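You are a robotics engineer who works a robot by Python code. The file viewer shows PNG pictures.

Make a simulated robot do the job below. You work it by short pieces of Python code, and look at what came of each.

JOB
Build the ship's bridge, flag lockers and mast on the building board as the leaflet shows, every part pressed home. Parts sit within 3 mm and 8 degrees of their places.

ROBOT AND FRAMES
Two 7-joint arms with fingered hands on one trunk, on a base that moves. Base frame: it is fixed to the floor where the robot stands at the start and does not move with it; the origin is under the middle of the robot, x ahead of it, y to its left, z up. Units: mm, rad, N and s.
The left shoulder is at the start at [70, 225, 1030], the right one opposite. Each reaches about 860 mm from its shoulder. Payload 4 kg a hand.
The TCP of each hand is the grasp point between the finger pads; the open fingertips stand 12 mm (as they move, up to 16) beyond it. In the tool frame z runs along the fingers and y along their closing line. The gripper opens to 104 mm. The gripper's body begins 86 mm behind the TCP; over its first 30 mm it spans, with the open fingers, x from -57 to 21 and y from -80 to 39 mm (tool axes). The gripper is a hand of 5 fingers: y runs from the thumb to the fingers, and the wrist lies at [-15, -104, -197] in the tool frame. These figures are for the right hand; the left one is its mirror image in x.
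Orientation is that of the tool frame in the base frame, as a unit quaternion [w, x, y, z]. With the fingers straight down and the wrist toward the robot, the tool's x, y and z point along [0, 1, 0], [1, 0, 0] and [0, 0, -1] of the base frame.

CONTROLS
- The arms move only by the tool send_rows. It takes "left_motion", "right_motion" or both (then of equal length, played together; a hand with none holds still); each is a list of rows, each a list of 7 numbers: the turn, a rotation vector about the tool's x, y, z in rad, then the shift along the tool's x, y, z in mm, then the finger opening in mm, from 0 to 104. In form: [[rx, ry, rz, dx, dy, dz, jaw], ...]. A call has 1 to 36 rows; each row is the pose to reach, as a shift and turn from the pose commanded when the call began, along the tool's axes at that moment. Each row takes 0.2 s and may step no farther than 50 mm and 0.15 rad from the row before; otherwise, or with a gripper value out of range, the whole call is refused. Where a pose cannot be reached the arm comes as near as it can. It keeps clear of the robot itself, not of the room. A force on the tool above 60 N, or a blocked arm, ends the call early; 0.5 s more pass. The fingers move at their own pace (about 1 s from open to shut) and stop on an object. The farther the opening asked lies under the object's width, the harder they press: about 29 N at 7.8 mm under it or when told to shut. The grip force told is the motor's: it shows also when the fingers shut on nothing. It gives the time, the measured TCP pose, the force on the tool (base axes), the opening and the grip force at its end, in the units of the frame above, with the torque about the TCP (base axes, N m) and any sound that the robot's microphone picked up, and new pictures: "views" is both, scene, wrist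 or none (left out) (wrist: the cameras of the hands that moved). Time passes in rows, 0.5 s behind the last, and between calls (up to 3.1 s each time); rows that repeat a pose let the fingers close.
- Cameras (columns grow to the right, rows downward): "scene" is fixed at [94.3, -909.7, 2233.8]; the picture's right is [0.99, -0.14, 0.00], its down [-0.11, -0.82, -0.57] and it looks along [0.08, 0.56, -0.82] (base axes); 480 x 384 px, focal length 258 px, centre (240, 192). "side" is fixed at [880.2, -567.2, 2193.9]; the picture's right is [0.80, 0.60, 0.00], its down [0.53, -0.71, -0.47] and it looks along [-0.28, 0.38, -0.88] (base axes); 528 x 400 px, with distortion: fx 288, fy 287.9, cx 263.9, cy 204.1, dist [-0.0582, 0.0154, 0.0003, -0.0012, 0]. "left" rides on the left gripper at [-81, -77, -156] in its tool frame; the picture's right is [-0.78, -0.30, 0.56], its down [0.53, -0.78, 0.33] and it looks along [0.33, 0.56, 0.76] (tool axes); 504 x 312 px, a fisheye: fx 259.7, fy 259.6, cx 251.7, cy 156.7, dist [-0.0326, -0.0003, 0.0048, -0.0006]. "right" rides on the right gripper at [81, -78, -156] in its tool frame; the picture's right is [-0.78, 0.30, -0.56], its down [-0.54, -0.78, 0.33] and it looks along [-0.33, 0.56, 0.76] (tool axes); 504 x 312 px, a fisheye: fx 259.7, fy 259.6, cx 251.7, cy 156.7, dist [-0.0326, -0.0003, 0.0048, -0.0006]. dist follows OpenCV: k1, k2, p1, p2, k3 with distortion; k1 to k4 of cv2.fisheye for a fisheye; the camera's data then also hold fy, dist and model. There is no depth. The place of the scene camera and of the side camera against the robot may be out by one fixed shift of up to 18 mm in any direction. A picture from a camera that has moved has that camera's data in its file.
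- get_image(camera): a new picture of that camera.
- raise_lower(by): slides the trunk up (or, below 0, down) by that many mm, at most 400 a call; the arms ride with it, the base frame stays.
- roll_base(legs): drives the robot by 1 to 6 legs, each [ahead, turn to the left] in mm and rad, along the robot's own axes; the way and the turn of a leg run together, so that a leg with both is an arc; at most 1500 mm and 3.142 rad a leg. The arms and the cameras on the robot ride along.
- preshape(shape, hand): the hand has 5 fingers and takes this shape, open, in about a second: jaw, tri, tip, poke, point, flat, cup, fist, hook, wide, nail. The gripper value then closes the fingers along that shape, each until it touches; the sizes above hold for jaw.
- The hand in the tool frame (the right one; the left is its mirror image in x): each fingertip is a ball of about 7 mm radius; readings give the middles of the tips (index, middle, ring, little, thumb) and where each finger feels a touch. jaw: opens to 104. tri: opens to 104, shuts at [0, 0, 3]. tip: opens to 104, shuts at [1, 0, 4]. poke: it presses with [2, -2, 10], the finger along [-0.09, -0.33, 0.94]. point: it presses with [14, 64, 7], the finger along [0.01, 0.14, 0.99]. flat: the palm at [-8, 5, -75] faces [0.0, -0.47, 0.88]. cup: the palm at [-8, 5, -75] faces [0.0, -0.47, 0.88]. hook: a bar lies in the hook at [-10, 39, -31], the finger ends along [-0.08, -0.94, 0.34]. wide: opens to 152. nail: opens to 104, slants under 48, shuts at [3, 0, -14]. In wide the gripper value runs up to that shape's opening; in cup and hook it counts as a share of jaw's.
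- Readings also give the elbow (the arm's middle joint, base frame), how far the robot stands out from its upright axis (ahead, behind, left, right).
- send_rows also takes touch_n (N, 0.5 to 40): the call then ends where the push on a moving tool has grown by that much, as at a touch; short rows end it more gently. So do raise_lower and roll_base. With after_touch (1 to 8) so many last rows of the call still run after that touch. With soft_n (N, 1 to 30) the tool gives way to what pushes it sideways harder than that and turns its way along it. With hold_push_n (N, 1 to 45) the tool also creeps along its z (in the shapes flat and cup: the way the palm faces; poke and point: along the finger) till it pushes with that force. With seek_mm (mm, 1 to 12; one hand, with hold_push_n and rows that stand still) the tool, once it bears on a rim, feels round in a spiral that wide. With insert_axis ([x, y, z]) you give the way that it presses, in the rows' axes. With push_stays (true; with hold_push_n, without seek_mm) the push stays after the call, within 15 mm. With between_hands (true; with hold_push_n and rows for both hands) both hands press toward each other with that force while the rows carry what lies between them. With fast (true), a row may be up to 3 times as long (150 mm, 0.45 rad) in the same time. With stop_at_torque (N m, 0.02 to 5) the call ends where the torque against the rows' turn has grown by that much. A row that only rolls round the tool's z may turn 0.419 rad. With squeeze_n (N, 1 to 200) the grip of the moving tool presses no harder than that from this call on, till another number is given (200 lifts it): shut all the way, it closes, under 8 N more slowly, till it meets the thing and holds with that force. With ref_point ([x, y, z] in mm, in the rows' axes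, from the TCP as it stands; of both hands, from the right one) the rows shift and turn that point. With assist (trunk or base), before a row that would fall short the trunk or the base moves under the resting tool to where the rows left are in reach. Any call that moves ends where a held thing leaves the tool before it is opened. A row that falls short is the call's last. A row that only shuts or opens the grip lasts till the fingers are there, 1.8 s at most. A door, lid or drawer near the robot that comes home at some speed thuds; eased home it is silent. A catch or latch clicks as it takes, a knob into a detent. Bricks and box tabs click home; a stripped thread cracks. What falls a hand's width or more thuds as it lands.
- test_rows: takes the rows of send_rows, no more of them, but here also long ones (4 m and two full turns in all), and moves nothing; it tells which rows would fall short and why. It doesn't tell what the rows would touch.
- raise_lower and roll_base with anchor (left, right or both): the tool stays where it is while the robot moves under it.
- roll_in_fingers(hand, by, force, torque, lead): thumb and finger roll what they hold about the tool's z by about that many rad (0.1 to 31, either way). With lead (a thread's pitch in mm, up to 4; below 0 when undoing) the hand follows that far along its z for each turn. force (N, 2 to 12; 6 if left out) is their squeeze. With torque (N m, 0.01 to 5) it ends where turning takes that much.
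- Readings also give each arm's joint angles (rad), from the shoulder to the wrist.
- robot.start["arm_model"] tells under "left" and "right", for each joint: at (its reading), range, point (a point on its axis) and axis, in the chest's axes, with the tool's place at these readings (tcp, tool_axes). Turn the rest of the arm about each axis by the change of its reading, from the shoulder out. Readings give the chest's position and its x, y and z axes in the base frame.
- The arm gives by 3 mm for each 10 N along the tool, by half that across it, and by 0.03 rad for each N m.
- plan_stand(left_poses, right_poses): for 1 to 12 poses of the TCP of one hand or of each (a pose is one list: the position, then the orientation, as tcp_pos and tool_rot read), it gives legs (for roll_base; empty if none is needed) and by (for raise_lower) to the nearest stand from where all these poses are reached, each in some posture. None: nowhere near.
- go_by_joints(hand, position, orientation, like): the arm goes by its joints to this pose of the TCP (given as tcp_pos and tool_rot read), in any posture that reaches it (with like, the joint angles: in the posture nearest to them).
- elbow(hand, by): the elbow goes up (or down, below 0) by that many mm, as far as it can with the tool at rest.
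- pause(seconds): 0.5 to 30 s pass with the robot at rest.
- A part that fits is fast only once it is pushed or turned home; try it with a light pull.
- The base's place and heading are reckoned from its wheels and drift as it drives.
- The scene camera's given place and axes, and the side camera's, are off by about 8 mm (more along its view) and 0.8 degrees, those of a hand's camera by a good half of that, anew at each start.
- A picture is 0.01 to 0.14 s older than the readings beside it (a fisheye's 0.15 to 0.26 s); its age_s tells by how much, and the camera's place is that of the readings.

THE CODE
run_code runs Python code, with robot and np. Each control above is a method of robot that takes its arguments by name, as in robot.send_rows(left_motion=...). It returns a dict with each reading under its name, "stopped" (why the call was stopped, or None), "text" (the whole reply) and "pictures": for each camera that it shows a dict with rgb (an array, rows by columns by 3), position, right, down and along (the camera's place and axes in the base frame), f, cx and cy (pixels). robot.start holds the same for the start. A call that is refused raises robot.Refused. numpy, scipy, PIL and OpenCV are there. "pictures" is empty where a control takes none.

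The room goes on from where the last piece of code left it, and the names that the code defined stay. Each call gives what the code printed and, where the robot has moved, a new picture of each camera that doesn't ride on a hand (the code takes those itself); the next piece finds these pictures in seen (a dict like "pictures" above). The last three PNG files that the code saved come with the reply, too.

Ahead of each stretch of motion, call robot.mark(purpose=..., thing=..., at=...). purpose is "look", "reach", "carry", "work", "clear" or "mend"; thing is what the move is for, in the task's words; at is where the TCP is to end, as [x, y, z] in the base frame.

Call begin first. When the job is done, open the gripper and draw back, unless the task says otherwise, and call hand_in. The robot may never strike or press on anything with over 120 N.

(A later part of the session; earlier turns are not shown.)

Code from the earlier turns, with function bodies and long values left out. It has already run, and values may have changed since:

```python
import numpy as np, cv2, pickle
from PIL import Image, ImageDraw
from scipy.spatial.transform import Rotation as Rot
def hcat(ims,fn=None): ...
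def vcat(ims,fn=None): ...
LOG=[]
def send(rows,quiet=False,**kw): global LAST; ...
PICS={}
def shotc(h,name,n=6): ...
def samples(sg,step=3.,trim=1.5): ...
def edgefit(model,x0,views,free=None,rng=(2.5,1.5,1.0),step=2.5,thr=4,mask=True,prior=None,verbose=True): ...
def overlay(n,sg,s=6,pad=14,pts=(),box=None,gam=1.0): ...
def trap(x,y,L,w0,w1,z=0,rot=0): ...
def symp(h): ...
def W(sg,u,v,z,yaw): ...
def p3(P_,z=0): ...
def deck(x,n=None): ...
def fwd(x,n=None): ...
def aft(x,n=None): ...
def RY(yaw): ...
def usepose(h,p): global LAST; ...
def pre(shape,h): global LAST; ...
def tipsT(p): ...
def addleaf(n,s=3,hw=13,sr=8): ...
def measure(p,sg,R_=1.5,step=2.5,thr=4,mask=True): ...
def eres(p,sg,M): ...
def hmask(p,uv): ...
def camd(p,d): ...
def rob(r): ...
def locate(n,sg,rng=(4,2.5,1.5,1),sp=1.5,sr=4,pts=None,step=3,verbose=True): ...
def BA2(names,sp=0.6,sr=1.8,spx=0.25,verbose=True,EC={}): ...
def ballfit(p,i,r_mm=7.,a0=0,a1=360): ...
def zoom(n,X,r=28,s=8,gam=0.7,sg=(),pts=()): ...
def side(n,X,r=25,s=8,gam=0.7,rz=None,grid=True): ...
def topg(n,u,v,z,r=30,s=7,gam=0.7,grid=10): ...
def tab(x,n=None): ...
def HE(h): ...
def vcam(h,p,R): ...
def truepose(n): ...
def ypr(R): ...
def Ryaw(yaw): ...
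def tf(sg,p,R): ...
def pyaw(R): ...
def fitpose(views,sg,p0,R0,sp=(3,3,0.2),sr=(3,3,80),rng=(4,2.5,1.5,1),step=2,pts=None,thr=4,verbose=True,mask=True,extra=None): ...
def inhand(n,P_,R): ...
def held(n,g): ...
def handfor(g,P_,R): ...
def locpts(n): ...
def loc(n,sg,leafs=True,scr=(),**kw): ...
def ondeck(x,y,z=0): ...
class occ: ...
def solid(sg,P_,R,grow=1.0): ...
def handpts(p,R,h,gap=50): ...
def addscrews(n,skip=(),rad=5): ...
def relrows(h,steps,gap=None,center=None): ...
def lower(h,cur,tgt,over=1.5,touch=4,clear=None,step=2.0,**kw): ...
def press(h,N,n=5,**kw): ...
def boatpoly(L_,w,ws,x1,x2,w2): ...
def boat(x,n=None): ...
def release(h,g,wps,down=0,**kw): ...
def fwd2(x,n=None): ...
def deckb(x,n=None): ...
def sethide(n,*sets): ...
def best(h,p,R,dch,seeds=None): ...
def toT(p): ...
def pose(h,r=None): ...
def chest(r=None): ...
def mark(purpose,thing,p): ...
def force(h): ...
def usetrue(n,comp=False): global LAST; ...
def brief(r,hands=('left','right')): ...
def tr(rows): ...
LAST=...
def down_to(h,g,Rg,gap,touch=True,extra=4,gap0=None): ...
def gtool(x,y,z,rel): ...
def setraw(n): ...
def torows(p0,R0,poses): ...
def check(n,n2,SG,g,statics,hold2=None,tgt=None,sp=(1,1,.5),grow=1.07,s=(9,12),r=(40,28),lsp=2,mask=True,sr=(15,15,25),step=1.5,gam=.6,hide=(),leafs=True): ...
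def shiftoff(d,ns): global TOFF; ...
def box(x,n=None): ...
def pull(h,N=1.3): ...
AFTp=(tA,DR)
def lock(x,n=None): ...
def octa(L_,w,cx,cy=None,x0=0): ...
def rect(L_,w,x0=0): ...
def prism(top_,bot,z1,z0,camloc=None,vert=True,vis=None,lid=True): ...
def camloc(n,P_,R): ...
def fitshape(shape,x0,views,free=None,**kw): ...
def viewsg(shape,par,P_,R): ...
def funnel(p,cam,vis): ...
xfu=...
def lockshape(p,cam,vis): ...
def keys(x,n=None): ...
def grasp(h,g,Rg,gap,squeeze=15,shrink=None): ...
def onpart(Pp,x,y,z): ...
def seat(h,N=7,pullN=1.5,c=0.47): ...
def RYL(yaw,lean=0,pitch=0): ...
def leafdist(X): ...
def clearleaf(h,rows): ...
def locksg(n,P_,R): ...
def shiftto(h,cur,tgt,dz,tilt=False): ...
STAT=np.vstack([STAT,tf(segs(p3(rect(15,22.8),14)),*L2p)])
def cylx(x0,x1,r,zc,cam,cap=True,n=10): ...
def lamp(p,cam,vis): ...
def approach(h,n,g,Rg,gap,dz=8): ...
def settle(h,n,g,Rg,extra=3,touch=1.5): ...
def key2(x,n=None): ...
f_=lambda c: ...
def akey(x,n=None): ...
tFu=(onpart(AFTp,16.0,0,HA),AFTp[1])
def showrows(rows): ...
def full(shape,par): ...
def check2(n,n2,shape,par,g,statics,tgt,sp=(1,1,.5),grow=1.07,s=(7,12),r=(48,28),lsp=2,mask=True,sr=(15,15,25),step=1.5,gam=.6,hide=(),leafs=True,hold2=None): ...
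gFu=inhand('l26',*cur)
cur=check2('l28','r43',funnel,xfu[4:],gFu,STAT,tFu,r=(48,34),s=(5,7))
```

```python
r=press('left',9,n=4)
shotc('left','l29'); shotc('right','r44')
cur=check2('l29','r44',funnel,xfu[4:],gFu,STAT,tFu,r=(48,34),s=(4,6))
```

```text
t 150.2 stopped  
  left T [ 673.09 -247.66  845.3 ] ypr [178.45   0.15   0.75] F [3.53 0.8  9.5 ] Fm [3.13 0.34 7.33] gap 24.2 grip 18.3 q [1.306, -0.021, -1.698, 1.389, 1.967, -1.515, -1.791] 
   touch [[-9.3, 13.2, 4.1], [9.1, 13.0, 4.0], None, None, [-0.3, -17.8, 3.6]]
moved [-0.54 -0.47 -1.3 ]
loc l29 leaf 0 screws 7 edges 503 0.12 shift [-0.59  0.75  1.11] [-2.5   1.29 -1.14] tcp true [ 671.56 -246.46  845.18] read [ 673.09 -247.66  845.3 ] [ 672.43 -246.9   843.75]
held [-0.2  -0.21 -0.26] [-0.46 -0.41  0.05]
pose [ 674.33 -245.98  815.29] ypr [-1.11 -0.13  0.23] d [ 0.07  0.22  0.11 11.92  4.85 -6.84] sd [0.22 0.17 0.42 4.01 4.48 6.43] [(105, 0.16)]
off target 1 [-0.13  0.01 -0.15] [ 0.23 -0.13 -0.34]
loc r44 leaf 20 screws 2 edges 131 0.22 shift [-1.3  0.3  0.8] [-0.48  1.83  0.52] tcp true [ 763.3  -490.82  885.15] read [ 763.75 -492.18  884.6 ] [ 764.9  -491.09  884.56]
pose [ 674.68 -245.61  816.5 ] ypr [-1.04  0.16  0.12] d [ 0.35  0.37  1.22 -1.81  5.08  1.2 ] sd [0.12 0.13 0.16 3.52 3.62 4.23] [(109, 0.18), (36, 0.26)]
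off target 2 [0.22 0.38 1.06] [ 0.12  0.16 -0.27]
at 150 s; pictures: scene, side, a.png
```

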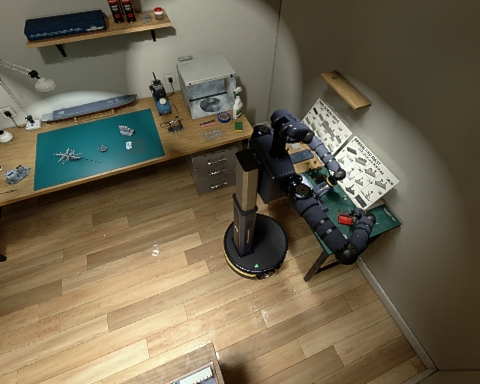

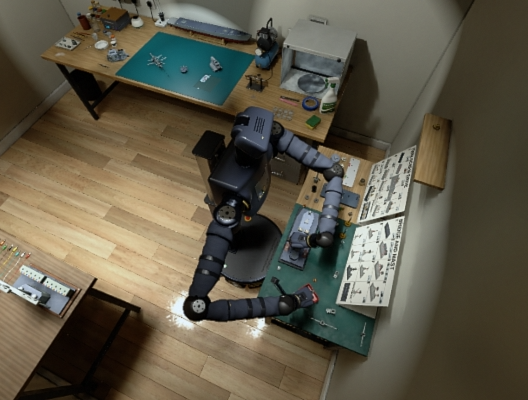

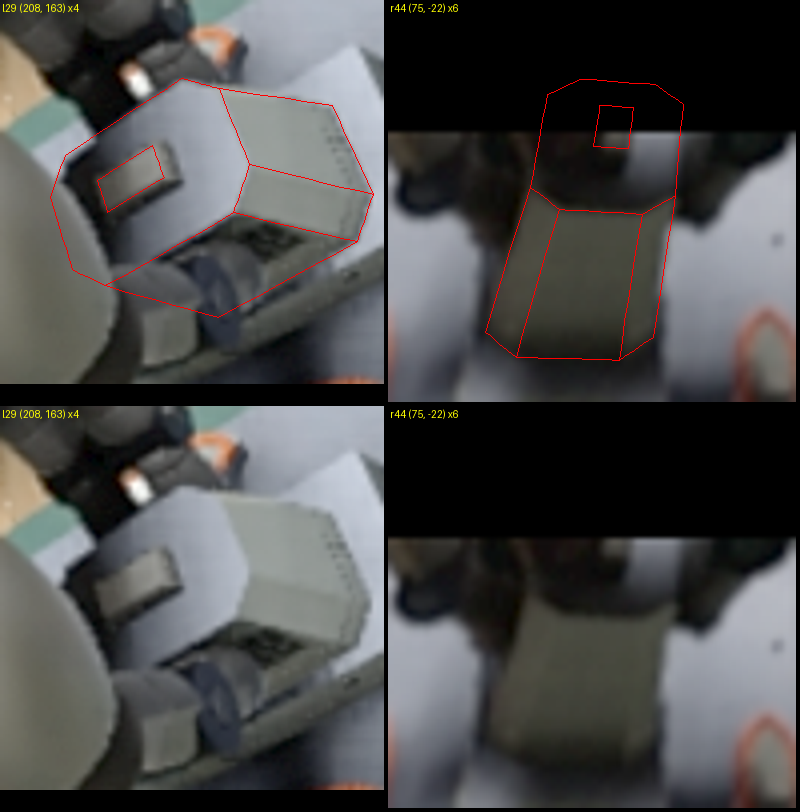

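```python
r=pull('left',2.5)
hcat([Image.fromarray(PICS[n]['rgb']).resize((1008,624),Image.BICUBIC) for n in('l21','l23')],'a.png')
hcat([Image.fromarray(PICS[n]['rgb']).resize((1008,624),Image.BICUBIC) for n in('l0','l10')],'b.png')
hcat([Image.fromarray(PICS[n]['rgb']).resize((1008,624),Image.BICUBIC) for n in('l24','l25')],'c.png')
```

```text
eased 3.2 F 6.7 give 0.55 None
t 151.9 stopped  HEARD pop
  left T [ 672.04 -248.1   848.5 ] ypr [178.45   0.08   0.66] F [0.34 0.11 0.6 ] Fm [ 1.44  0.44 -1.09] gap 24.4 grip 17.9 q [1.309, -0.023, -1.693, 1.391, 1.97, -1.52, -1.782] 
   touch [[-9.1, 13.5, 4.2], [9.0, 12.6, 4.0], None, None, [0.2, -16.2, 3.9]]
asked up 5.1 rose [-1.05 -0.44  3.2 ]
at 152 s; pictures: scene, side
```

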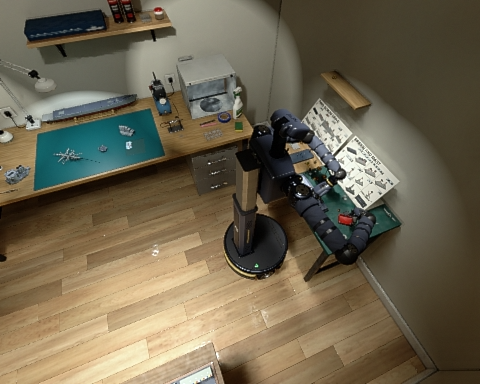

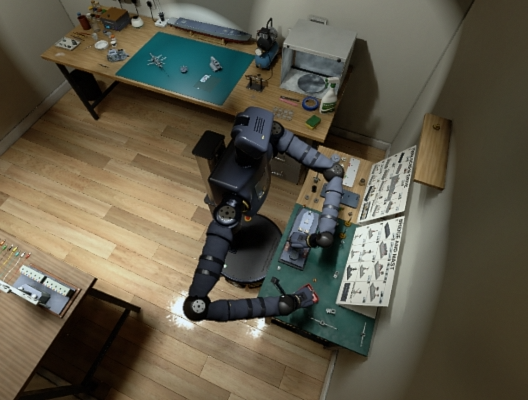

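```python
shotc('left','l30'); shotc('right','r45')
cur=check2('l30','r45',funnel,xfu[4:],gFu,STAT,tFu,r=(48,34),s=(5,7))
hcat([zoom(n,AFTp[0]+[0,0,10],50,6,0.6,sg=STAT) for n in('r44','r45')],'b.png')
for t in LOG[-4:]: print(t[:900]); print('---')
```

```text
loc l30 leaf 0 screws 7 edges 467 0.11 shift [-0.05 -0.67 -0.67] [-1.17  2.35 -0.1 ] tcp true [ 670.77 -247.63  848.47] read [ 672.04 -248.1   848.5 ] [ 671.18 -246.77  848.85]
held [-1.04 -1.27  3.02] [-0.26 -0.3   0.09]
pose [ 673.86 -246.46  818.39] ypr [-0.57 -0.54  0.98] d [ 0.44  0.79 -0.07 21.48 -4.39  2.04] sd [0.22 0.17 0.42 3.86 4.52 6.03] [(120, 0.23)]
off target 1 [-0.6  -0.47  2.95] [ 0.97 -0.56  0.2 ]
loc r45 leaf 20 screws 3 edges 133 0.28 shift [-0.65  0.1   0.44] [-0.19  2.69  1.3 ] tcp true [ 763.98 -491.12  885.02] read [ 763.89 -492.43  885.  ] [ 765.07 -491.34  884.87]
pose [ 673.98 -246.33  818.75] ypr [-0.46 -0.42  1.03] d [0.12 0.13 0.36 1.02 2.23 1.96] sd [0.12 0.13 0.16 3.42 3.8  3.61] [(122, 0.23), (41, 0.2)]
off target 2 [-0.48 -0.34  3.31] [ 1.03 -0.43  0.31]
time: 149.2
left_tcp_pos: [714.2, -62.1, 846.6]
left_tool_rot: [0.003, 0.786, -0.618, 0.004]
left_contact_force: [2.8, -1.2, -0.6]
left_moment: [0.0, -0.01, -0.02]
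left_finger_gap: 24.3
left_grip_force: 18.0
left_shape: tri
left_fingertips: [[-9.1, 17.7, 2.8], [8.9, 17.3, 3.3], [24.9, -4.2, -64.5], [36.8, -4.3, -70.1], [-0.2, -21.7, 3.1]]
left_touch: [[-8.8, 13.1, 3.8], [8.9, 13.3, 3.9], -, -, [0.2, -18.2, 3.0]]
left_joint angles: [1.309, -0.021, -1.7, 1.391, 1.972, -1.515, -1.787]
left_elbow: [685.6, 229.4, 1097.6]
right_tcp_pos: [865.9, -275.0, 884.5]
right_tool_rot: [-0.003, 0.215, 0.977, 0.002]
right_contact_force: [0.2, -0.8, -0.3]
right_moment: [-0.02, 0.0, 0.01]
right_finger_gap: 38.7
right_grip_force: 0.0
right_shape: tri
right_fingertips: [[9.1, 27.4, 3.2], [-7.2, 27.3, 4.1], [-24.8, -7.4, -56.6], [-36.4, -8.4, -62.4], [0.6, -27.5, 2.8]]
right_joint angles: [1.497, 1.496, -1.838
---
time: 150.2
left_tcp_pos: [713.8, -62.7, 845.3]
left_tool_rot: [0.003, 0.786, -0.618, 0.006]
left_contact_force: [3.2, 1.7, 9.5]
left_mean force: [2.93, 1.15, 7.33]
left_moment: [0.03, -0.05, -0.03]
left_finger_gap: 24.2
left_grip_force: 18.3
left_shape: tri
left_fingertips: [[-8.7, 16.6, 2.9], [9.4, 17.5, 3.1], [24.9, -4.2, -64.5], [36.8, -4.3, -70.1], [-0.2, -21.7, 3.1]]
left_touch: [[-9.3, 13.2, 4.1], [9.1, 13.0, 4.0], -, -, [-0.3, -17.8, 3.6]]
left_joint angles: [1.306, -0.021, -1.698, 1.389, 1.967, -1.515, -1.791]
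left_elbow: [686.7, 227.1, 1098.1]
right_tcp_pos: [865.4, -274.9, 884.6]
right_tool_rot: [-0.002, 0.215, 0.977, 0.002]
right_contact_force: [-0.1, -0.6, -0.2]
right_mean force: [-0.09, -0.07, -0.22]
right_moment: [-0.02, -0.02, 0.01]
right_finger_gap: 38.7
right_grip_force: 0.1
right_shape: tri
right_fingertips: [[9.1, 27.4, 3.2], [-7.2, 27.3, 4.1], [-24.8, -7.4, -56.6], [
---
time: 150.9
left_tcp_pos: [713.8, -62.9, 845.6]
left_tool_rot: [0.003, 0.786, -0.618, 0.005]
left_contact_force: [3.2, 2.7, 6.7]
left_moment: [0.04, -0.06, -0.05]
left_finger_gap: 24.5
left_grip_force: 17.9
left_shape: tri
left_fingertips: [[-8.7, 16.6, 2.9], [9.4, 17.5, 3.1], [24.9, -4.2, -64.5], [36.8, -4.3, -70.1], [-0.2, -21.7, 3.1]]
left_touch: [[-9.2, 12.9, 4.1], [9.2, 13.1, 4.6], -, -, [0.0, -19.2, 2.6]]
left_joint angles: [1.306, -0.023, -1.698, 1.389, 1.967, -1.515, -1.787]
left_elbow: [686.9, 225.8, 1095.4]
right_tcp_pos: [865.6, -274.7, 884.7]
right_tool_rot: [-0.003, 0.215, 0.977, 0.002]
right_contact_force: [-0.1, 0.5, 0.1]
right_moment: [0.02, 0.01, 0.03]
right_finger_gap: 38.7
right_grip_force: 0.0
right_shape: tri
right_fingertips: [[9.1, 27.4, 3.2], [-7.2, 27.3, 4.1], [-24.8, -7.4, -56.6], [-36.4, -8.4, -62.4], [0.6, -27.5, 2.8]]
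right_joint angles: [1.497, 1.496, -1.838
---
time: 151.9
left_tcp_pos: [712.9, -63.4, 848.5]
left_tool_rot: [0.003, 0.786, -0.618, 0.005]
left_contact_force: [0.3, 0.2, 0.6]
left_mean force: [1.27, 0.8, -1.09]
left_moment: [0.06, 0.01, -0.01]
left_finger_gap: 24.4
left_grip_force: 17.9
left_shape: tri
left_fingertips: [[-8.3, 17.9, 3.2], [7.6, 17.4, 3.7], [24.9, -4.2, -64.5], [36.8, -4.3, -70.1], [-0.2, -21.7, 3.1]]
left_touch: [[-9.1, 13.5, 4.2], [9.0, 12.6, 4.0], -, -, [0.2, -16.2, 3.9]]
left_joint angles: [1.309, -0.023, -1.693, 1.391, 1.97, -1.52, -1.782]
left_elbow: [687.2, 224.7, 1100.6]
right_tcp_pos: [865.6, -275.1, 885.0]
right_tool_rot: [-0.002, 0.216, 0.976, 0.001]
right_contact_force: [-0.2, 0.0, 0.4]
right_mean force: [-0.22, 0.35, -0.27]
right_moment: [0.02, -0.01, 0.0]
right_finger_gap: 38.7
right_grip_force: 0.1
right_shape: tri
right_fingertips: [[9.1, 27.4, 3.2], [-7.2, 27.3, 4.1], [-24.8, -7.4, -56.6], [-36.4, -8
---
at 152 s; pictures: a.png, b.png
```

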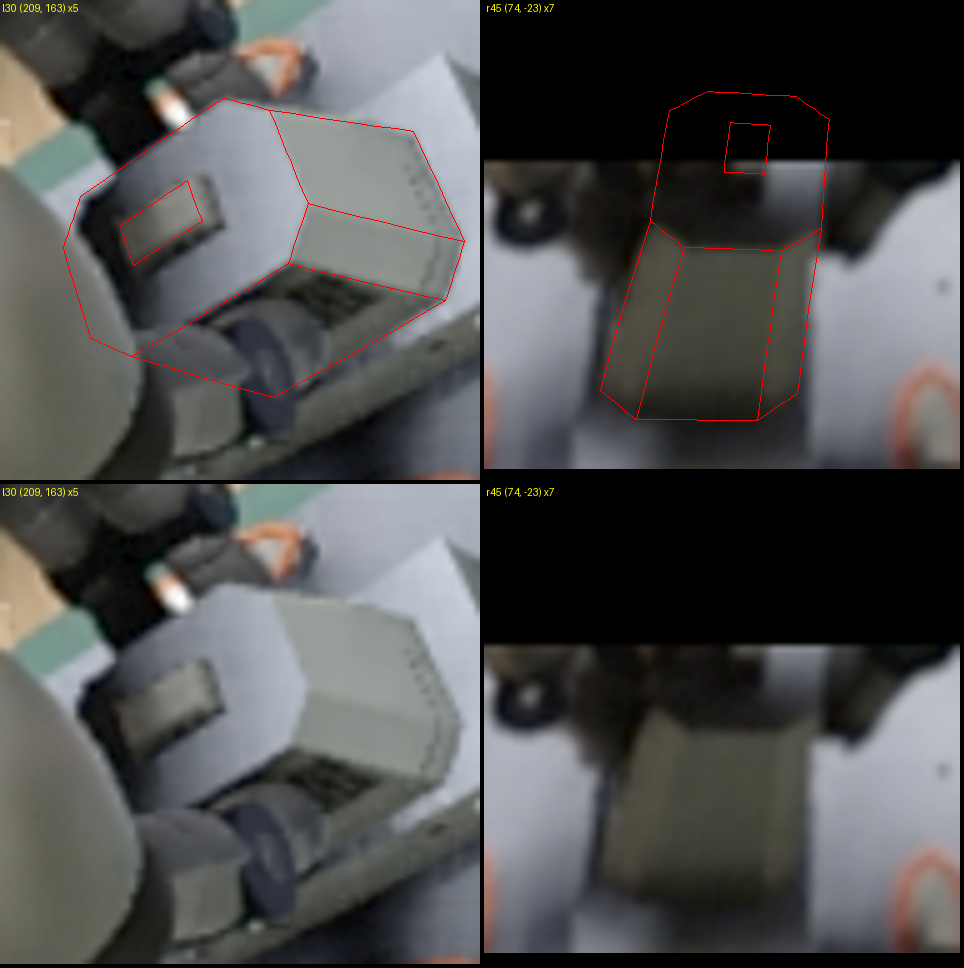

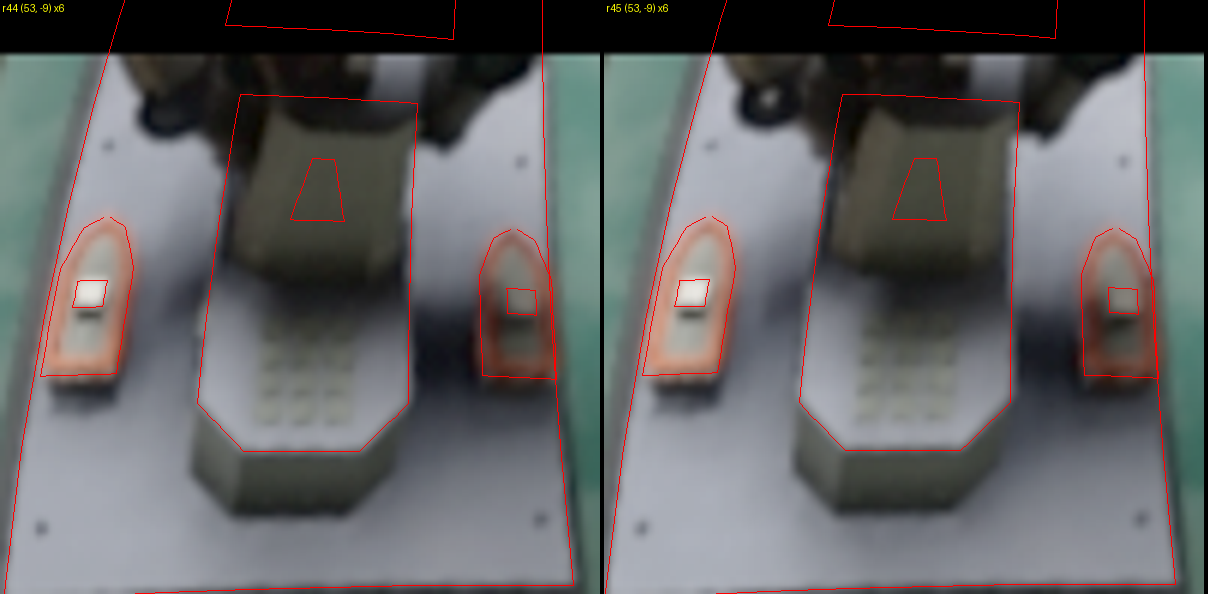

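```python
gFu=inhand('l30',*cur)
mark('mend','funnel',handfor(gFu,*tFu)[0])
d=tFu[0]-cur[0]; rv=Rot.from_matrix(tFu[1]@cur[1].T).as_rotvec()
st=[([0,0,2],rv*.3),([d[0]*.6,d[1]*.6,4],rv*.7),([d[0]*.6,d[1]*.6,4],rv*.7)]+[([d[0]*.6,d[1]*.6,z],rv*.7) for z in (2.5,1,-.5,-2,-3.3,-4.3,-5.3,-6.3)]
r=send(relrows('left',st,center=cur[0]),touch_n=5)
shotc('left','l31'); shotc('right','r46')
cur=check2('l31','r46',funnel,xfu[4:],gFu,STAT,tFu,r=(48,34),s=(4,6))
```

```text
t 154.8 stopped stopped in row 11 (left hand): the force on the tool changed by as much as was asked; the  
  left T [ 673.61 -246.14  845.9 ] ypr [178.45  -0.15   1.29] F [0.29 1.06 0.8 ] Fm  gap 24.4 grip 18.2 q [1.297, -0.014, -1.686, 1.393, 1.963, -1.518, -1.794] 
   touch [[-8.7, 13.4, 3.7], [9.4, 12.3, 3.7], None, None, [0.8, -17.0, 3.0]]
loc l31 leaf 0 screws 7 edges 496 0.11 shift [-0.38  1.2  -0.64] [-2.11  1.69 -0.54] tcp true [ 671.85 -246.33  845.76] read [ 673.61 -246.14  845.9 ] [ 672.54 -247.22  846.09]
held [0.46 0.57 0.57] [ 0.29 -0.14  0.27]
pose [ 674.55 -245.59  815.98] ypr [0.12 0.52 0.35] d [-0.36 -0.17 -0.03  0.98 11.4  10.81] sd [0.21 0.17 0.41 3.85 4.61 5.72] [(114, 0.19)]
off target 1 [0.1  0.4  0.54] [0.35 0.52 0.89]
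loc r46 leaf 20 screws 3 edges 128 0.19 shift [-0.71  0.03  0.56] [-0.51  2.76  1.05] tcp true [ 763.68 -491.08  884.89] read [ 763.72 -492.28  884.8 ] [ 764.85 -491.14  884.65]
pose [ 674.43 -245.53  816.21] ypr [-0.33  0.67  0.2 ] d [-0.12  0.06  0.23 -2.51  2.64 -7.91] sd [0.11 0.13 0.15 3.41 3.99 3.72] [(115, 0.2), (44, 0.26)]
off target 2 [-0.03  0.46  0.77] [0.21 0.67 0.44]
at 155 s; pictures: scene, side, a.png
```

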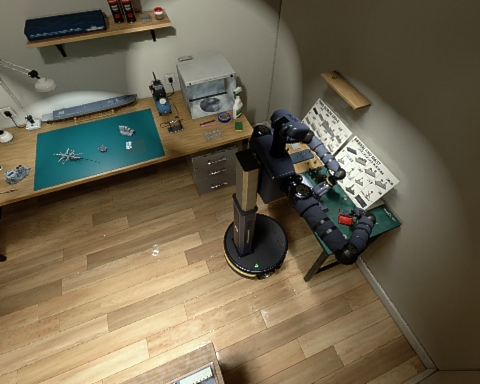

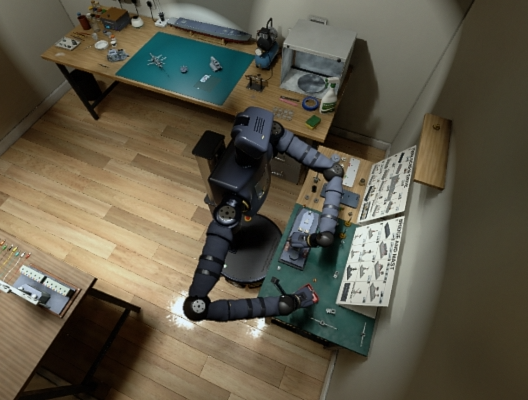

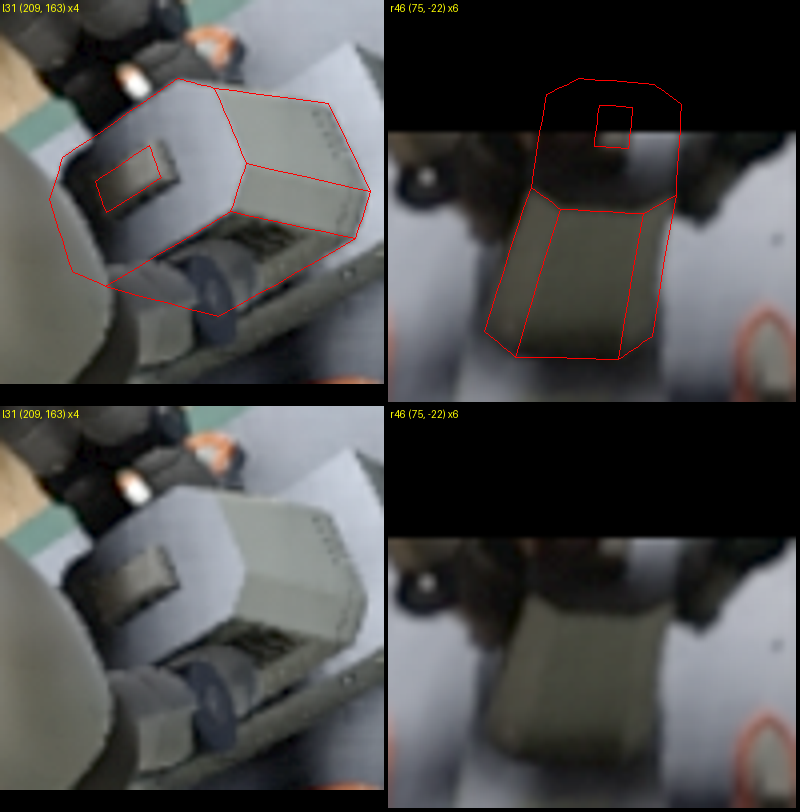

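```python
for t in LOG:
    L=dict(l.split(': ',1) for l in t.split('\n') if ': ' in l)
    keys=[k for k in L if k.startswith('stopped') or k=='heard']
    print(L.get('time'),'L',L.get('left_tcp_pos'),L.get('left_contact_force'),'R',L.get('right_tcp_pos'),L.get('right_contact_force'),L.get('heard',''),[k[:16] for k in keys if k!='heard'])
```

```text
9.5 L [895.8, 211.6, 896.3] [0.1, 0.4, -0.2] R [792.6, -378.8, 932.8] [0.8, -0.9, -0.2]  []
11.3 L [997.3, 91.0, 999.6] [0.7, -0.1, -0.9] R [792.5, -378.5, 933.0] [-0.6, -0.4, -0.3]  []
13.1 L [941.1, 15.6, 893.2] [0.4, 0.7, -0.4] R [792.5, -378.6, 933.0] [-0.8, 0.2, -0.6]  []
18.0 L [871.9, 14.3, 823.4] [0.3, 0.5, -0.8] R [745.0, -295.7, 822.6] [-0.1, -0.4, 0.2]  []
21.1 L [867.6, 11.6, 777.9] [-0.2, 0.7, 0.8] R [742.3, -298.0, 778.1] [-0.4, -0.2, 0.1]  []
24.7 L [737.7, 299.6, 901.6] [-0.2, 0.2, -1.0] R [681.7, 69.4, 824.5] [0.5, 0.4, -1.7]  []
26.6 L [738.0, 299.4, 901.7] [0.4, -0.8, -1.1] R [680.5, 69.3, 813.8] [2.0, 1.7, 1.0]  []
28.1 L [737.2, 300.6, 902.3] [0.5, 0.2, -0.5] R [679.6, 69.4, 811.6] [2.3, -0.4, 17.1] snap []
29.2 L [737.6, 300.9, 902.4] [0.5, 0.6, -1.1] R [679.5, 69.2, 811.8] [2.6, 1.0, 12.6]  []
30.3 L [738.2, 300.3, 902.5] [-0.5, -0.1, -0.1] R [680.9, 68.4, 812.7] [3.2, 1.6, 0.5]  []
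31.0 L [738.2, 300.4, 902.3] [-0.2, 0.4, -0.8] R [681.0, 68.3, 812.8] [3.0, 2.2, -1.9]  []
35.5 L [737.7, 300.0, 902.7] [-0.7, 0.7, 0.0] R [891.4, -72.9, 813.7] [-0.1, -0.4, 0.1]  []
38.4 L [737.7, 300.0, 902.5] [0.2, 0.0, -0.1] R [897.5, -73.1, 771.4] [-0.1, 0.2, 0.6]  ['stopped in row 9']
40.4 L [739.2, 300.1, 901.8] [0.7, -0.2, -0.2] R [895.0, -73.8, 775.9] [0.4, -0.7, 3.4]  []
42.1 L [739.0, 300.1, 902.0] [-0.3, -0.4, -1.1] R [895.1, -73.2, 772.4] [-0.2, -0.5, 4.4]  []
43.0 L [739.1, 300.2, 901.7] [-0.5, -0.3, -1.4] R [895.0, -71.8, 772.4] [-1.6, 0.4, 3.6]  []
46.5 L [749.5, 198.4, 905.6] [0.4, 0.4, 0.2] R [677.3, -91.1, 812.0] [1.1, 0.2, 0.2]  []
48.6 L [749.3, 198.6, 905.7] [-0.2, 0.6, 0.3] R [676.4, -89.3, 806.0] [-0.1, 0.8, 0.8] snap ['stopped in row 7']
49.4 L [749.3, 198.5, 905.9] [-0.1, -0.1, -0.1] R [676.5, -89.8, 810.0] [-0.3, 0.1, 1.2] pop []
51.9 L [749.3, 198.4, 905.7] [0.6, 0.0, 0.3] R [677.2, -90.0, 805.8] [0.3, -1.1, 0.3] snap ['stopped in row 9']
52.8 L [749.0, 198.4, 905.8] [0.6, 0.2, -0.9] R [677.3, -89.6, 805.5] [-1.1, -2.3, 9.8]  []
53.9 L [749.2, 198.8, 905.9] [0.6, 0.4, -1.3] R [676.7, -90.0, 805.9] [0.9, 0.9, 2.3]  []
54.8 L [749.5, 198.6, 905.7] [0.4, -0.3, 0.1] R [676.7, -90.2, 806.0] [-0.3, 0.3, -2.5]  []
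58.9 L [749.5, 198.6, 905.6] [0.1, 0.4, -0.7] R [1045.3, -214.9, 849.1] [0.1, -0.9, 0.0]  []
61.9 L [814.8, 216.4, 904.9] [0.3, -0.2, -0.4] R [1112.3, -199.6, 780.5] [-0.1, 0.0, -0.4]  []
63.4 L [814.7, 216.3, 905.0] [-0.3, 0.5, -1.2] R [1111.5, -201.1, 772.8] [0.3, 0.6, -0.1]  []
65.5 L [814.5, 216.3, 905.1] [0.5, -0.7, 0.2] R [1113.7, -199.6, 771.4] [0.1, -0.4, 2.1]  []
71.0 L [814.6, 216.4, 904.9] [0.2, 0.5, -0.5] R [758.6, -71.5, 816.6] [0.4, -0.7, -1.4]  []
71.8 L [814.6, 216.3, 905.0] [-0.1, 0.4, -0.3] R [765.3, -69.5, 810.2] [0.1, -0.2, -0.2]  []
73.9 L [814.6, 216.2, 905.0] [-0.6, -0.5, -0.4] R [765.9, -68.1, 805.3] [-0.7, 0.0, 0.8] snap ['stopped in row 7']
74.8 L [813.8, 215.3, 905.7] [0.4, 0.3, -0.6] R [765.6, -68.3, 805.0] [0.7, -1.6, 9.3]  []
75.6 L [814.1, 215.4, 905.7] [0.9, -0.1, 0.1] R [766.1, -68.3, 805.4] [-0.4, 0.1, -2.2]  []
80.5 L [720.8, -75.1, 821.6] [0.3, -0.1, -0.3] R [885.7, -303.5, 822.3] [-0.4, 0.3, 0.3]  []
82.7 L [722.0, -77.6, 812.5] [-1.0, 1.8, -1.5] R [885.6, -303.1, 822.5] [0.7, -0.3, 0.7]  ['stopped in row 8']
83.9 L [722.3, -79.4, 809.6] [-5.9, 5.1, 15.9] R [883.1, -302.1, 822.3] [-0.1, -0.6, -0.8] snap []
84.6 L [722.0, -76.4, 810.3] [-3.5, 2.0, 4.5] R [883.5, -302.3, 822.2] [-0.5, 0.0, 0.0]  []
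85.5 L [722.1, -76.4, 810.7] [-3.4, 3.4, 0.3] R [884.0, -303.5, 822.1] [-0.8, -0.4, -0.4]  []
86.4 L [721.5, -78.1, 809.5] [1.0, 0.7, -2.4] R [885.3, -303.2, 822.3] [0.4, -0.5, 0.0]  []
89.9 L [718.0, 253.2, 841.6] [0.2, 0.3, 0.6] R [886.9, -303.2, 776.1] [-0.2, -0.5, 0.1]  []
93.1 L [716.8, 251.3, 789.6] [0.3, -0.1, 0.4] R [887.1, -303.1, 776.0] [-0.8, 0.3, -0.3]  []
96.5 L [737.9, 298.4, 906.7] [-0.1, 0.4, -0.2] R [706.7, 25.9, 843.3] [0.5, -0.3, 0.6]  []
98.6 L [737.9, 298.3, 906.5] [0.2, 0.7, 0.3] R [709.7, 29.7, 839.4] [0.6, -0.3, 1.0]  ['stopped in row 8']
100.7 L [738.0, 298.7, 906.3] [-0.7, 0.3, 0.4] R [707.4, 28.1, 833.8] [1.8, 3.6, -1.2] snap ['stopped in row 8']
102.2 L [737.8, 298.2, 906.7] [0.1, 1.2, -1.4] R [707.7, 28.6, 833.4] [-0.3, -0.4, 3.0]  []
103.1 L [738.1, 298.4, 906.5] [-0.5, 0.6, 0.1] R [707.9, 28.5, 834.1] [0.1, -0.8, -3.6]  []
108.5 L [737.8, 298.1, 906.8] [-0.9, 0.8, -0.7] R [1143.6, -261.3, 822.7] [-0.1, -0.2, 0.1]  []
109.8 L [738.0, 298.2, 906.6] [0.0, 0.4, -0.9] R [1139.7, -261.2, 779.4] [-0.1, -0.9, 0.0]  []
111.4 L [737.9, 298.2, 906.6] [-0.4, -0.4, -1.1] R [1139.9, -262.4, 774.5] [-1.2, 0.2, 0.5]  ['stopped in row 5']
112.7 L [737.9, 298.2, 906.6] [0.0, 0.0, 0.5] R [1139.8, -262.5, 774.3] [0.8, 0.0, 1.5]  []
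117.1 L [737.9, 298.2, 906.6] [0.1, 0.4, -0.1] R [680.0, 19.3, 847.9] [0.1, -0.7, -0.1]  []
118.2 L [737.9, 298.3, 906.6] [-0.4, -0.2, -1.0] R [677.1, 17.6, 838.9] [-0.6, 0.0, -0.3]  []
119.8 L [737.9, 298.5, 906.4] [0.2, 0.8, -0.3] R [677.8, 20.1, 835.4] [0.7, 1.9, 1.5]  ['stopped in row 6']
121.3 L [737.6, 298.3, 906.8] [0.5, 0.0, -0.3] R [679.8, 19.5, 831.5] [-0.6, -0.1, 4.3] snap []
122.3 L [737.9, 298.6, 906.5] [-0.2, 0.5, -0.5] R [679.8, 19.3, 831.9] [-0.3, 2.8, 0.6]  []
123.0 L [738.0, 298.5, 906.5] [0.3, -0.5, 0.0] R [679.9, 19.4, 831.9] [-0.3, 1.5, -0.9]  []
126.4 L [737.9, 298.3, 906.6] [-0.2, 0.2, 0.3] R [786.0, -206.8, 823.0] [0.0, -0.3, 0.3]  []
128.3 L [738.0, 298.2, 906.6] [-0.1, 0.3, -0.7] R [790.0, -211.5, 781.6] [-0.5, 0.2, -0.5]  []
130.0 L [737.9, 298.1, 906.6] [0.6, -0.2, -1.2] R [789.0, -207.3, 771.7] [-0.1, -1.3, 0.0]  ['stopped in row 6']
131.9 L [737.9, 298.2, 906.6] [0.6, 0.3, -0.6] R [789.2, -207.3, 771.8] [0.6, 0.4, 1.9]  []
135.3 L [738.0, 298.6, 906.5] [0.4, 0.6, 0.5] R [670.6, 130.5, 843.2] [0.0, -0.3, 0.4]  []
136.2 L [738.0, 298.4, 906.5] [-0.5, -0.7, -0.2] R [666.9, 129.6, 836.7] [-0.4, -0.8, -1.1]  []
137.8 L [737.7, 298.3, 906.6] [0.3, -1.1, -0.7] R [666.3, 128.1, 835.5] [-0.2, 0.4, 1.2]  ['stopped in row 5']
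140.1 L [737.9, 298.3, 906.5] [0.1, -0.4, 1.0] R [667.2, 128.8, 830.5] [1.6, 0.5, 2.0] snap ['stopped in row 8']
141.0 L [738.0, 298.5, 906.5] [0.2, -0.7, 0.4] R [667.3, 128.8, 831.0] [0.1, 0.1, -1.7]  []
146.7 L [713.7, -63.6, 860.1] [0.1, -1.5, -0.1] R [865.6, -275.0, 884.8] [0.1, -0.5, -0.4]  []
147.5 L [713.1, -61.0, 852.8] [0.6, 0.6, 0.1] R [865.6, -275.1, 884.7] [0.7, 0.5, 0.4]  []
149.2 L [714.2, -62.1, 846.6] [2.8, -1.2, -0.6] R [865.9, -275.0, 884.5] [0.2, -0.8, -0.3] snap ['stopped in row 6']
150.2 L [713.8, -62.7, 845.3] [3.2, 1.7, 9.5] R [865.4, -274.9, 884.6] [-0.1, -0.6, -0.2]  []
150.9 L [713.8, -62.9, 845.6] [3.2, 2.7, 6.7] R [865.6, -274.7, 884.7] [-0.1, 0.5, 0.1]  []
151.9 L [712.9, -63.4, 848.5] [0.3, 0.2, 0.6] R [865.6, -275.1, 885.0] [-0.2, 0.0, 0.4] pop []
154.8 L [713.9, -61.1, 845.9] [0.0, 1.1, 0.8] R [865.4, -275.0, 884.8] [-0.2, -0.6, -0.1]  ['stopped in row 1']
at 155 s; pictures: none, as the robot has not moved
```

```python
def push(h,N,depth=None,step=0.9,lat=(0,0)):
    depth=depth or N*0.5+2.5; zs=np.arange(step,depth+.01,step)
    z0=pose(h)[0]; r=send(relrows(h,[([lat[0],lat[1],-z],None) for z in zs]),touch_n=N); print('moved',pose(h)[0]-z0); return r
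def tug(h,d=1.6):
    z0=pose(h)[0]; r=send(relrows(h,[([0,0,z],None) for z in (d*.6,d,d,d)])); print('rose',pose(h)[0]-z0); return r
r=push('left',10)
```

```text
t 157.0 stopped stopped in row 8 (left hand): the force on the tool changed by as much as was asked; the c 
  left T [ 673.56 -245.92  845.7 ] ypr [178.45  -0.15   1.29] F [-0.06  0.53  2.3 ] Fm  gap 24.4 grip 17.4 q [1.295, -0.012, -1.684, 1.393, 1.96, -1.52, -1.794] 
   touch [[-9.5, 12.9, 4.4], [9.0, 13.4, 3.5], None, None, [0.4, -16.5, 3.6]]
moved [-0.04  0.22 -0.2 ]
at 157 s; pictures: scene, side
```

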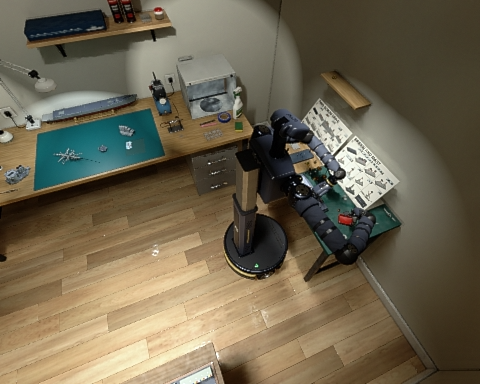

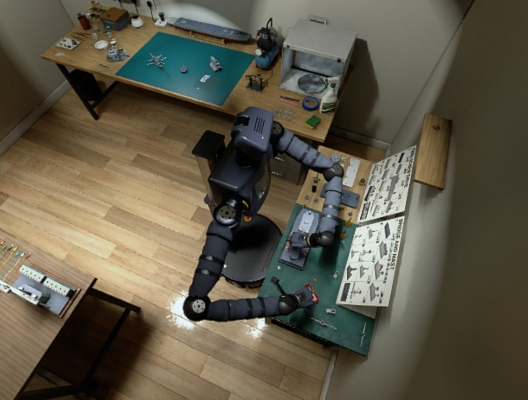

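```python
r=tug('left',2.6)
shotc('left','l32'); shotc('right','r47')
cur=check2('l32','r47',funnel,xfu[4:],gFu,STAT,tFu,r=(48,34),s=(4,6))
```

```text
t 157.8 stopped  
  left T [ 672.87 -247.7   847.1 ] ypr [178.45  -0.15   1.29] F [ 0.76  0.52 -0.2 ] Fm [ 0.13 -0.29 -0.2 ] gap 23.7 grip 18.0 q [1.297, -0.012, -1.681, 1.396, 1.962, -1.522, -1.791] 
   touch [[-8.2, 13.6, 4.5], [8.6, 12.7, 3.9], None, None, [0.3, -17.3, 3.0]]
rose [-0.69 -1.78  1.4 ]
loc l32 leaf 0 screws 7 edges 486 0.11 shift [0.   0.89 0.35] [-0.71  4.47  1.02] tcp true [ 671.64 -246.33  847.5 ] read [ 672.87 -247.7   847.1 ] [ 672.26 -247.02  846.72]
held [0.26 0.58 2.32] [ 0.32 -0.15  0.31]
pose [ 674.59 -245.9   817.66] ypr [-0.41  0.12  0.34] d [-0.12 -0.49 -0.1   0.47  4.66  0.97] sd [0.21 0.17 0.4  3.9  4.57 5.63] [(114, 0.24)]
off target 1 [0.14 0.09 2.22] [0.35 0.12 0.36]
loc r47 leaf 20 screws 3 edges 125 0.24 shift [-1.02  0.15  0.69] [-0.57  2.3   0.94] tcp true [ 763.62 -491.15  885.17] read [ 763.99 -492.45  884.8 ] [ 765.03 -491.31  884.75]
pose [ 674.49 -245.87  817.82] ypr [-0.84  0.2   0.18] d [-0.1   0.02  0.16 -2.92  1.41 -7.51] sd [0.11 0.13 0.15 3.42 3.86 3.6 ] [(114, 0.2), (45, 0.25)]
off target 2 [0.04 0.12 2.38] [ 0.18  0.2  -0.07]
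at 158 s; pictures: scene, side, a.png
```

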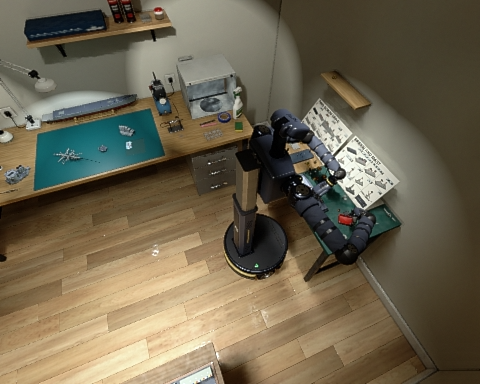

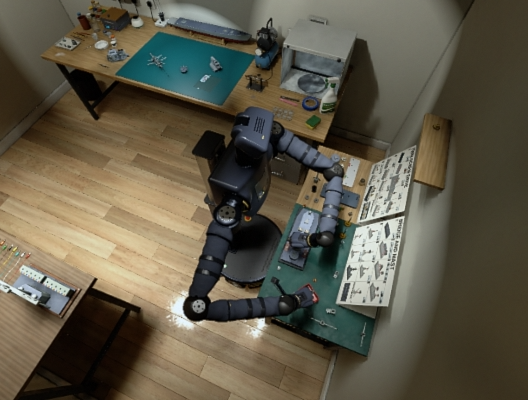

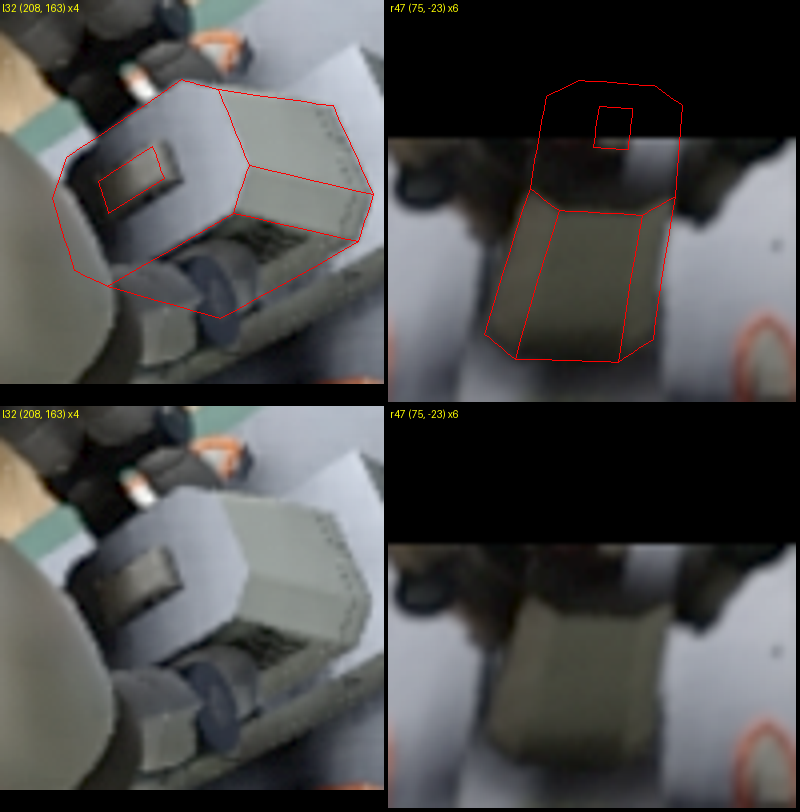

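```python
st=[([0,0,z],None) for z in (4,10,14,14,10,6.5,6,6)]
r=send(relrows('left',st))
shotc('left','l33'); shotc('right','r48')
cur=check2('l33','r48',funnel,xfu[4:],gFu,STAT,tFu,r=(48,34),s=(4,6))
```

```text
t 159.5 stopped  
  left T [ 673.59 -246.96  854.4 ] ypr [178.45  -0.15   1.29] F [ 0.44  0.09 -0.3 ] Fm  gap 23.6 grip 17.3 q [1.302, -0.01, -1.669, 1.405, 1.965, -1.532, -1.78] 
   touch [[-8.8, 14.3, 4.0], [8.1, 13.0, 4.0], None, None, [-0.1, -17.0, 3.4]]
loc l33 leaf 0 screws 7 edges 471 0.11 shift [-0.15  0.59  0.04] [-0.92  1.48  0.09] tcp true [ 671.99 -246.55  854.41] read [ 673.59 -246.96  854.4 ] [ 672.35 -246.99  854.16]
held [0.6  0.35 9.22] [ 0.31 -0.14  0.28]
pose [ 674.6  -245.62  824.58] ypr [ 0.27 -0.33  0.3 ] d [-0.45  0.01 -0.09 -0.13 -3.29 13.24] sd [0.21 0.16 0.4  3.85 4.37 6.11] [(114, 0.2)]
off target 1 [0.15 0.37 9.14] [ 0.3  -0.33  1.04]
loc r48 leaf 20 screws 4 edges 116 0.21 shift [-0.74  0.43  0.89] [-1.08  2.95  1.14] tcp true [ 763.79 -491.    885.22] read [ 763.89 -492.43  884.8 ] [ 765.03 -491.37  884.66]
pose [ 674.55 -245.57  824.92] ypr [-0.09 -0.16  0.06] d [-0.06  0.05  0.34 -4.15  2.98 -6.31] sd [0.11 0.13 0.15 3.42 3.81 3.91] [(113, 0.18), (43, 0.29)]
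off target 2 [0.09 0.42 9.48] [ 0.06 -0.16  0.68]
at 160 s; pictures: scene, side, a.png
```

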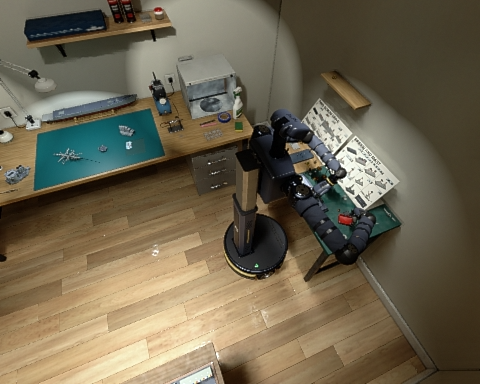

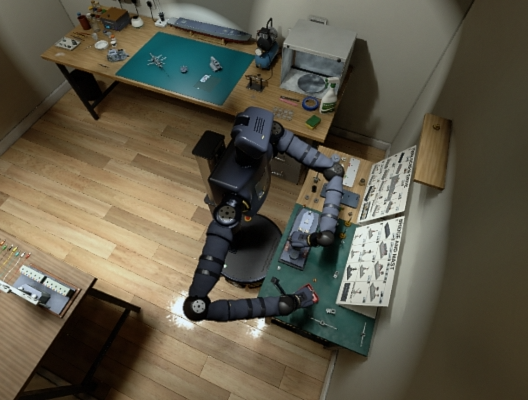

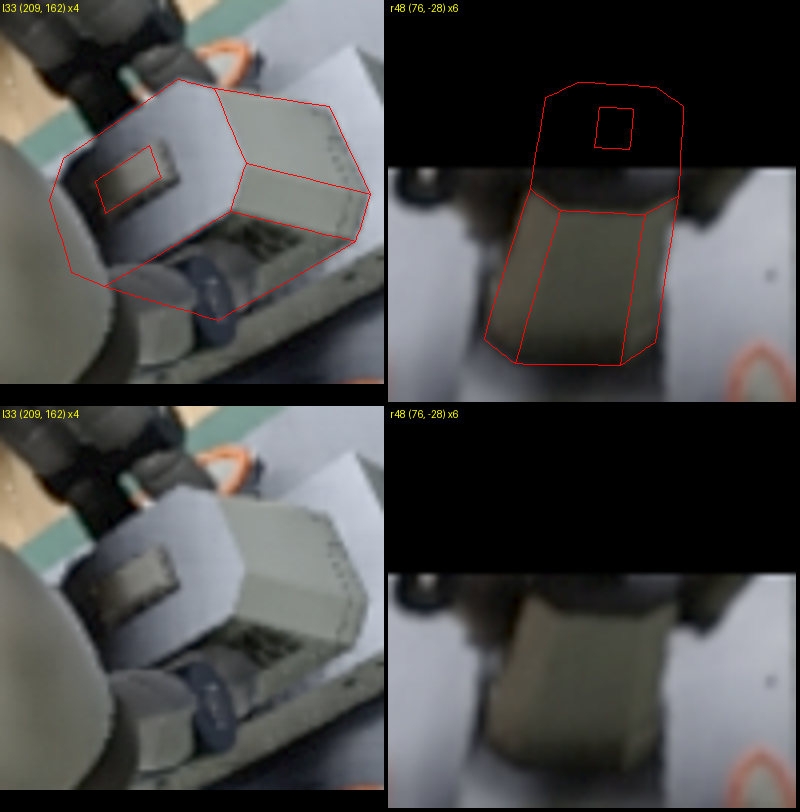

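```python
r=lower('left',cur,tFu,touch=7,over=5.5,step=1.6)
```

```text
shift [-0.09 -0.42 -9.48] turn [-0.06  0.16 -0.68]
t 162.0 stopped stopped in row 10 (left hand): the force on the tool changed by as much as was asked; the  
  left T [ 672.52 -245.95  846.4 ] ypr [177.55  -0.39   1.34] F [0.46 0.91 1.7 ] Fm  gap 23.9 grip 18.0 q [1.286, -0.019, -1.674, 1.386, 1.95, -1.538, -1.801] 
   touch [[-7.7, 13.6, 3.6], [8.0, 13.1, 5.0], None, None, [0.5, -16.7, 2.7]]
at 162 s; pictures: scene, side
```

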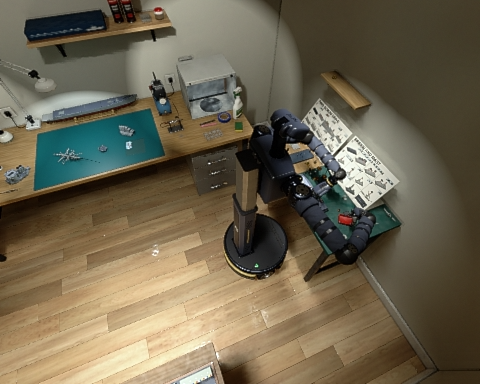

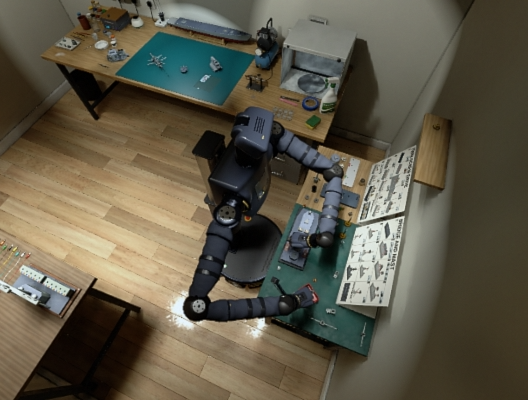

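```python
shotc('left','l34'); shotc('right','r49')
cur=check2('l34','r49',funnel,xfu[4:],gFu,STAT,tFu,r=(48,34),s=(5,7))
print(LAST['text'][-900:])
hcat([zoom(n,onpart(tFu,10,0,5),30,10,0.6) for n in('l29','l34')],'b.png')
```

```text
loc l34 leaf 0 screws 7 edges 499 0.12 shift [-0.35 -0.03 -0.36] [-0.74  1.12  1.19] tcp true [ 671.74 -246.76  845.71] read [ 672.52 -245.95  846.4 ] [ 672.16 -246.51  845.9 ]
held [0.34 0.12 0.52] [ 0.35 -0.11 -0.53]
pose [ 674.46 -246.04  816.03] ypr [-0.41  0.33  0.44] d [-0.34 -0.17  0.07  1.64  7.45 15.51] sd [0.21 0.17 0.41 4.05 4.49 6.21] [(115, 0.23)]
off target 1 [ 0.   -0.05  0.59] [0.44 0.32 0.36]
loc r49 leaf 20 screws 2 edges 129 0.19 shift [-0.57 -0.11  0.45] [-0.44  3.31  1.2 ] tcp true [ 763.76 -491.12  884.82] read [ 763.87 -492.11  884.8 ] [ 764.89 -491.07  884.74]
pose [ 674.45 -245.99  816.34] ypr [-0.65  0.46  0.25] d [-0.    0.05  0.31 -3.22  2.25 -4.12] sd [0.12 0.13 0.16 3.51 3.96 3.96] [(117, 0.23), (37, 0.23)]
off target 2 [-0.    0.01  0.9 ] [0.26 0.45 0.12]
-274.8, 884.8]
right_tool_rot: [-0.002, 0.215, 0.977, 0.002]
right_contact_force: [0.1, -0.3, 0.5]
right_moment: [0.0, 0.01, 0.01]
right_finger_gap: 38.7
right_grip_force: 0.2
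right_shape: tri
right_fingertips: [[9.1, 27.4, 3.2], [-7.2, 27.3, 4.1], [-24.8, -7.4, -56.6], [-36.4, -8.4, -62.4], [0.6, -27.5, 2.8]]
right_joint angles: [1.497, 1.496, -1.838, 1.993, 1.773, -0.679, -0.567]
right_elbow: [613.5, -569.0, 1180.5]
left joints allow a turn about the tool's z of: [1.571, -4.189]
trunk travel left (down, up): [-682.0, 258.0]
robot x, y, heading: [362.6, -62.7, 0.262]
stands out: [502.0, 270.0, 308.0, 619.0]
chest position: [361.2, -63.3, 1188.1]
chest axes: [[0.9674, 0.2532, -0.0001], [-0.2532, 0.9674, 0.0], [0.0001, 0.0, 1.0]]
stopped in row 10 (left hand): the force on the tool changed by as much as was asked; the commanded pose now lies on the row's line, as far along as the tool got
at 162 s; pictures: a.png, b.png
```

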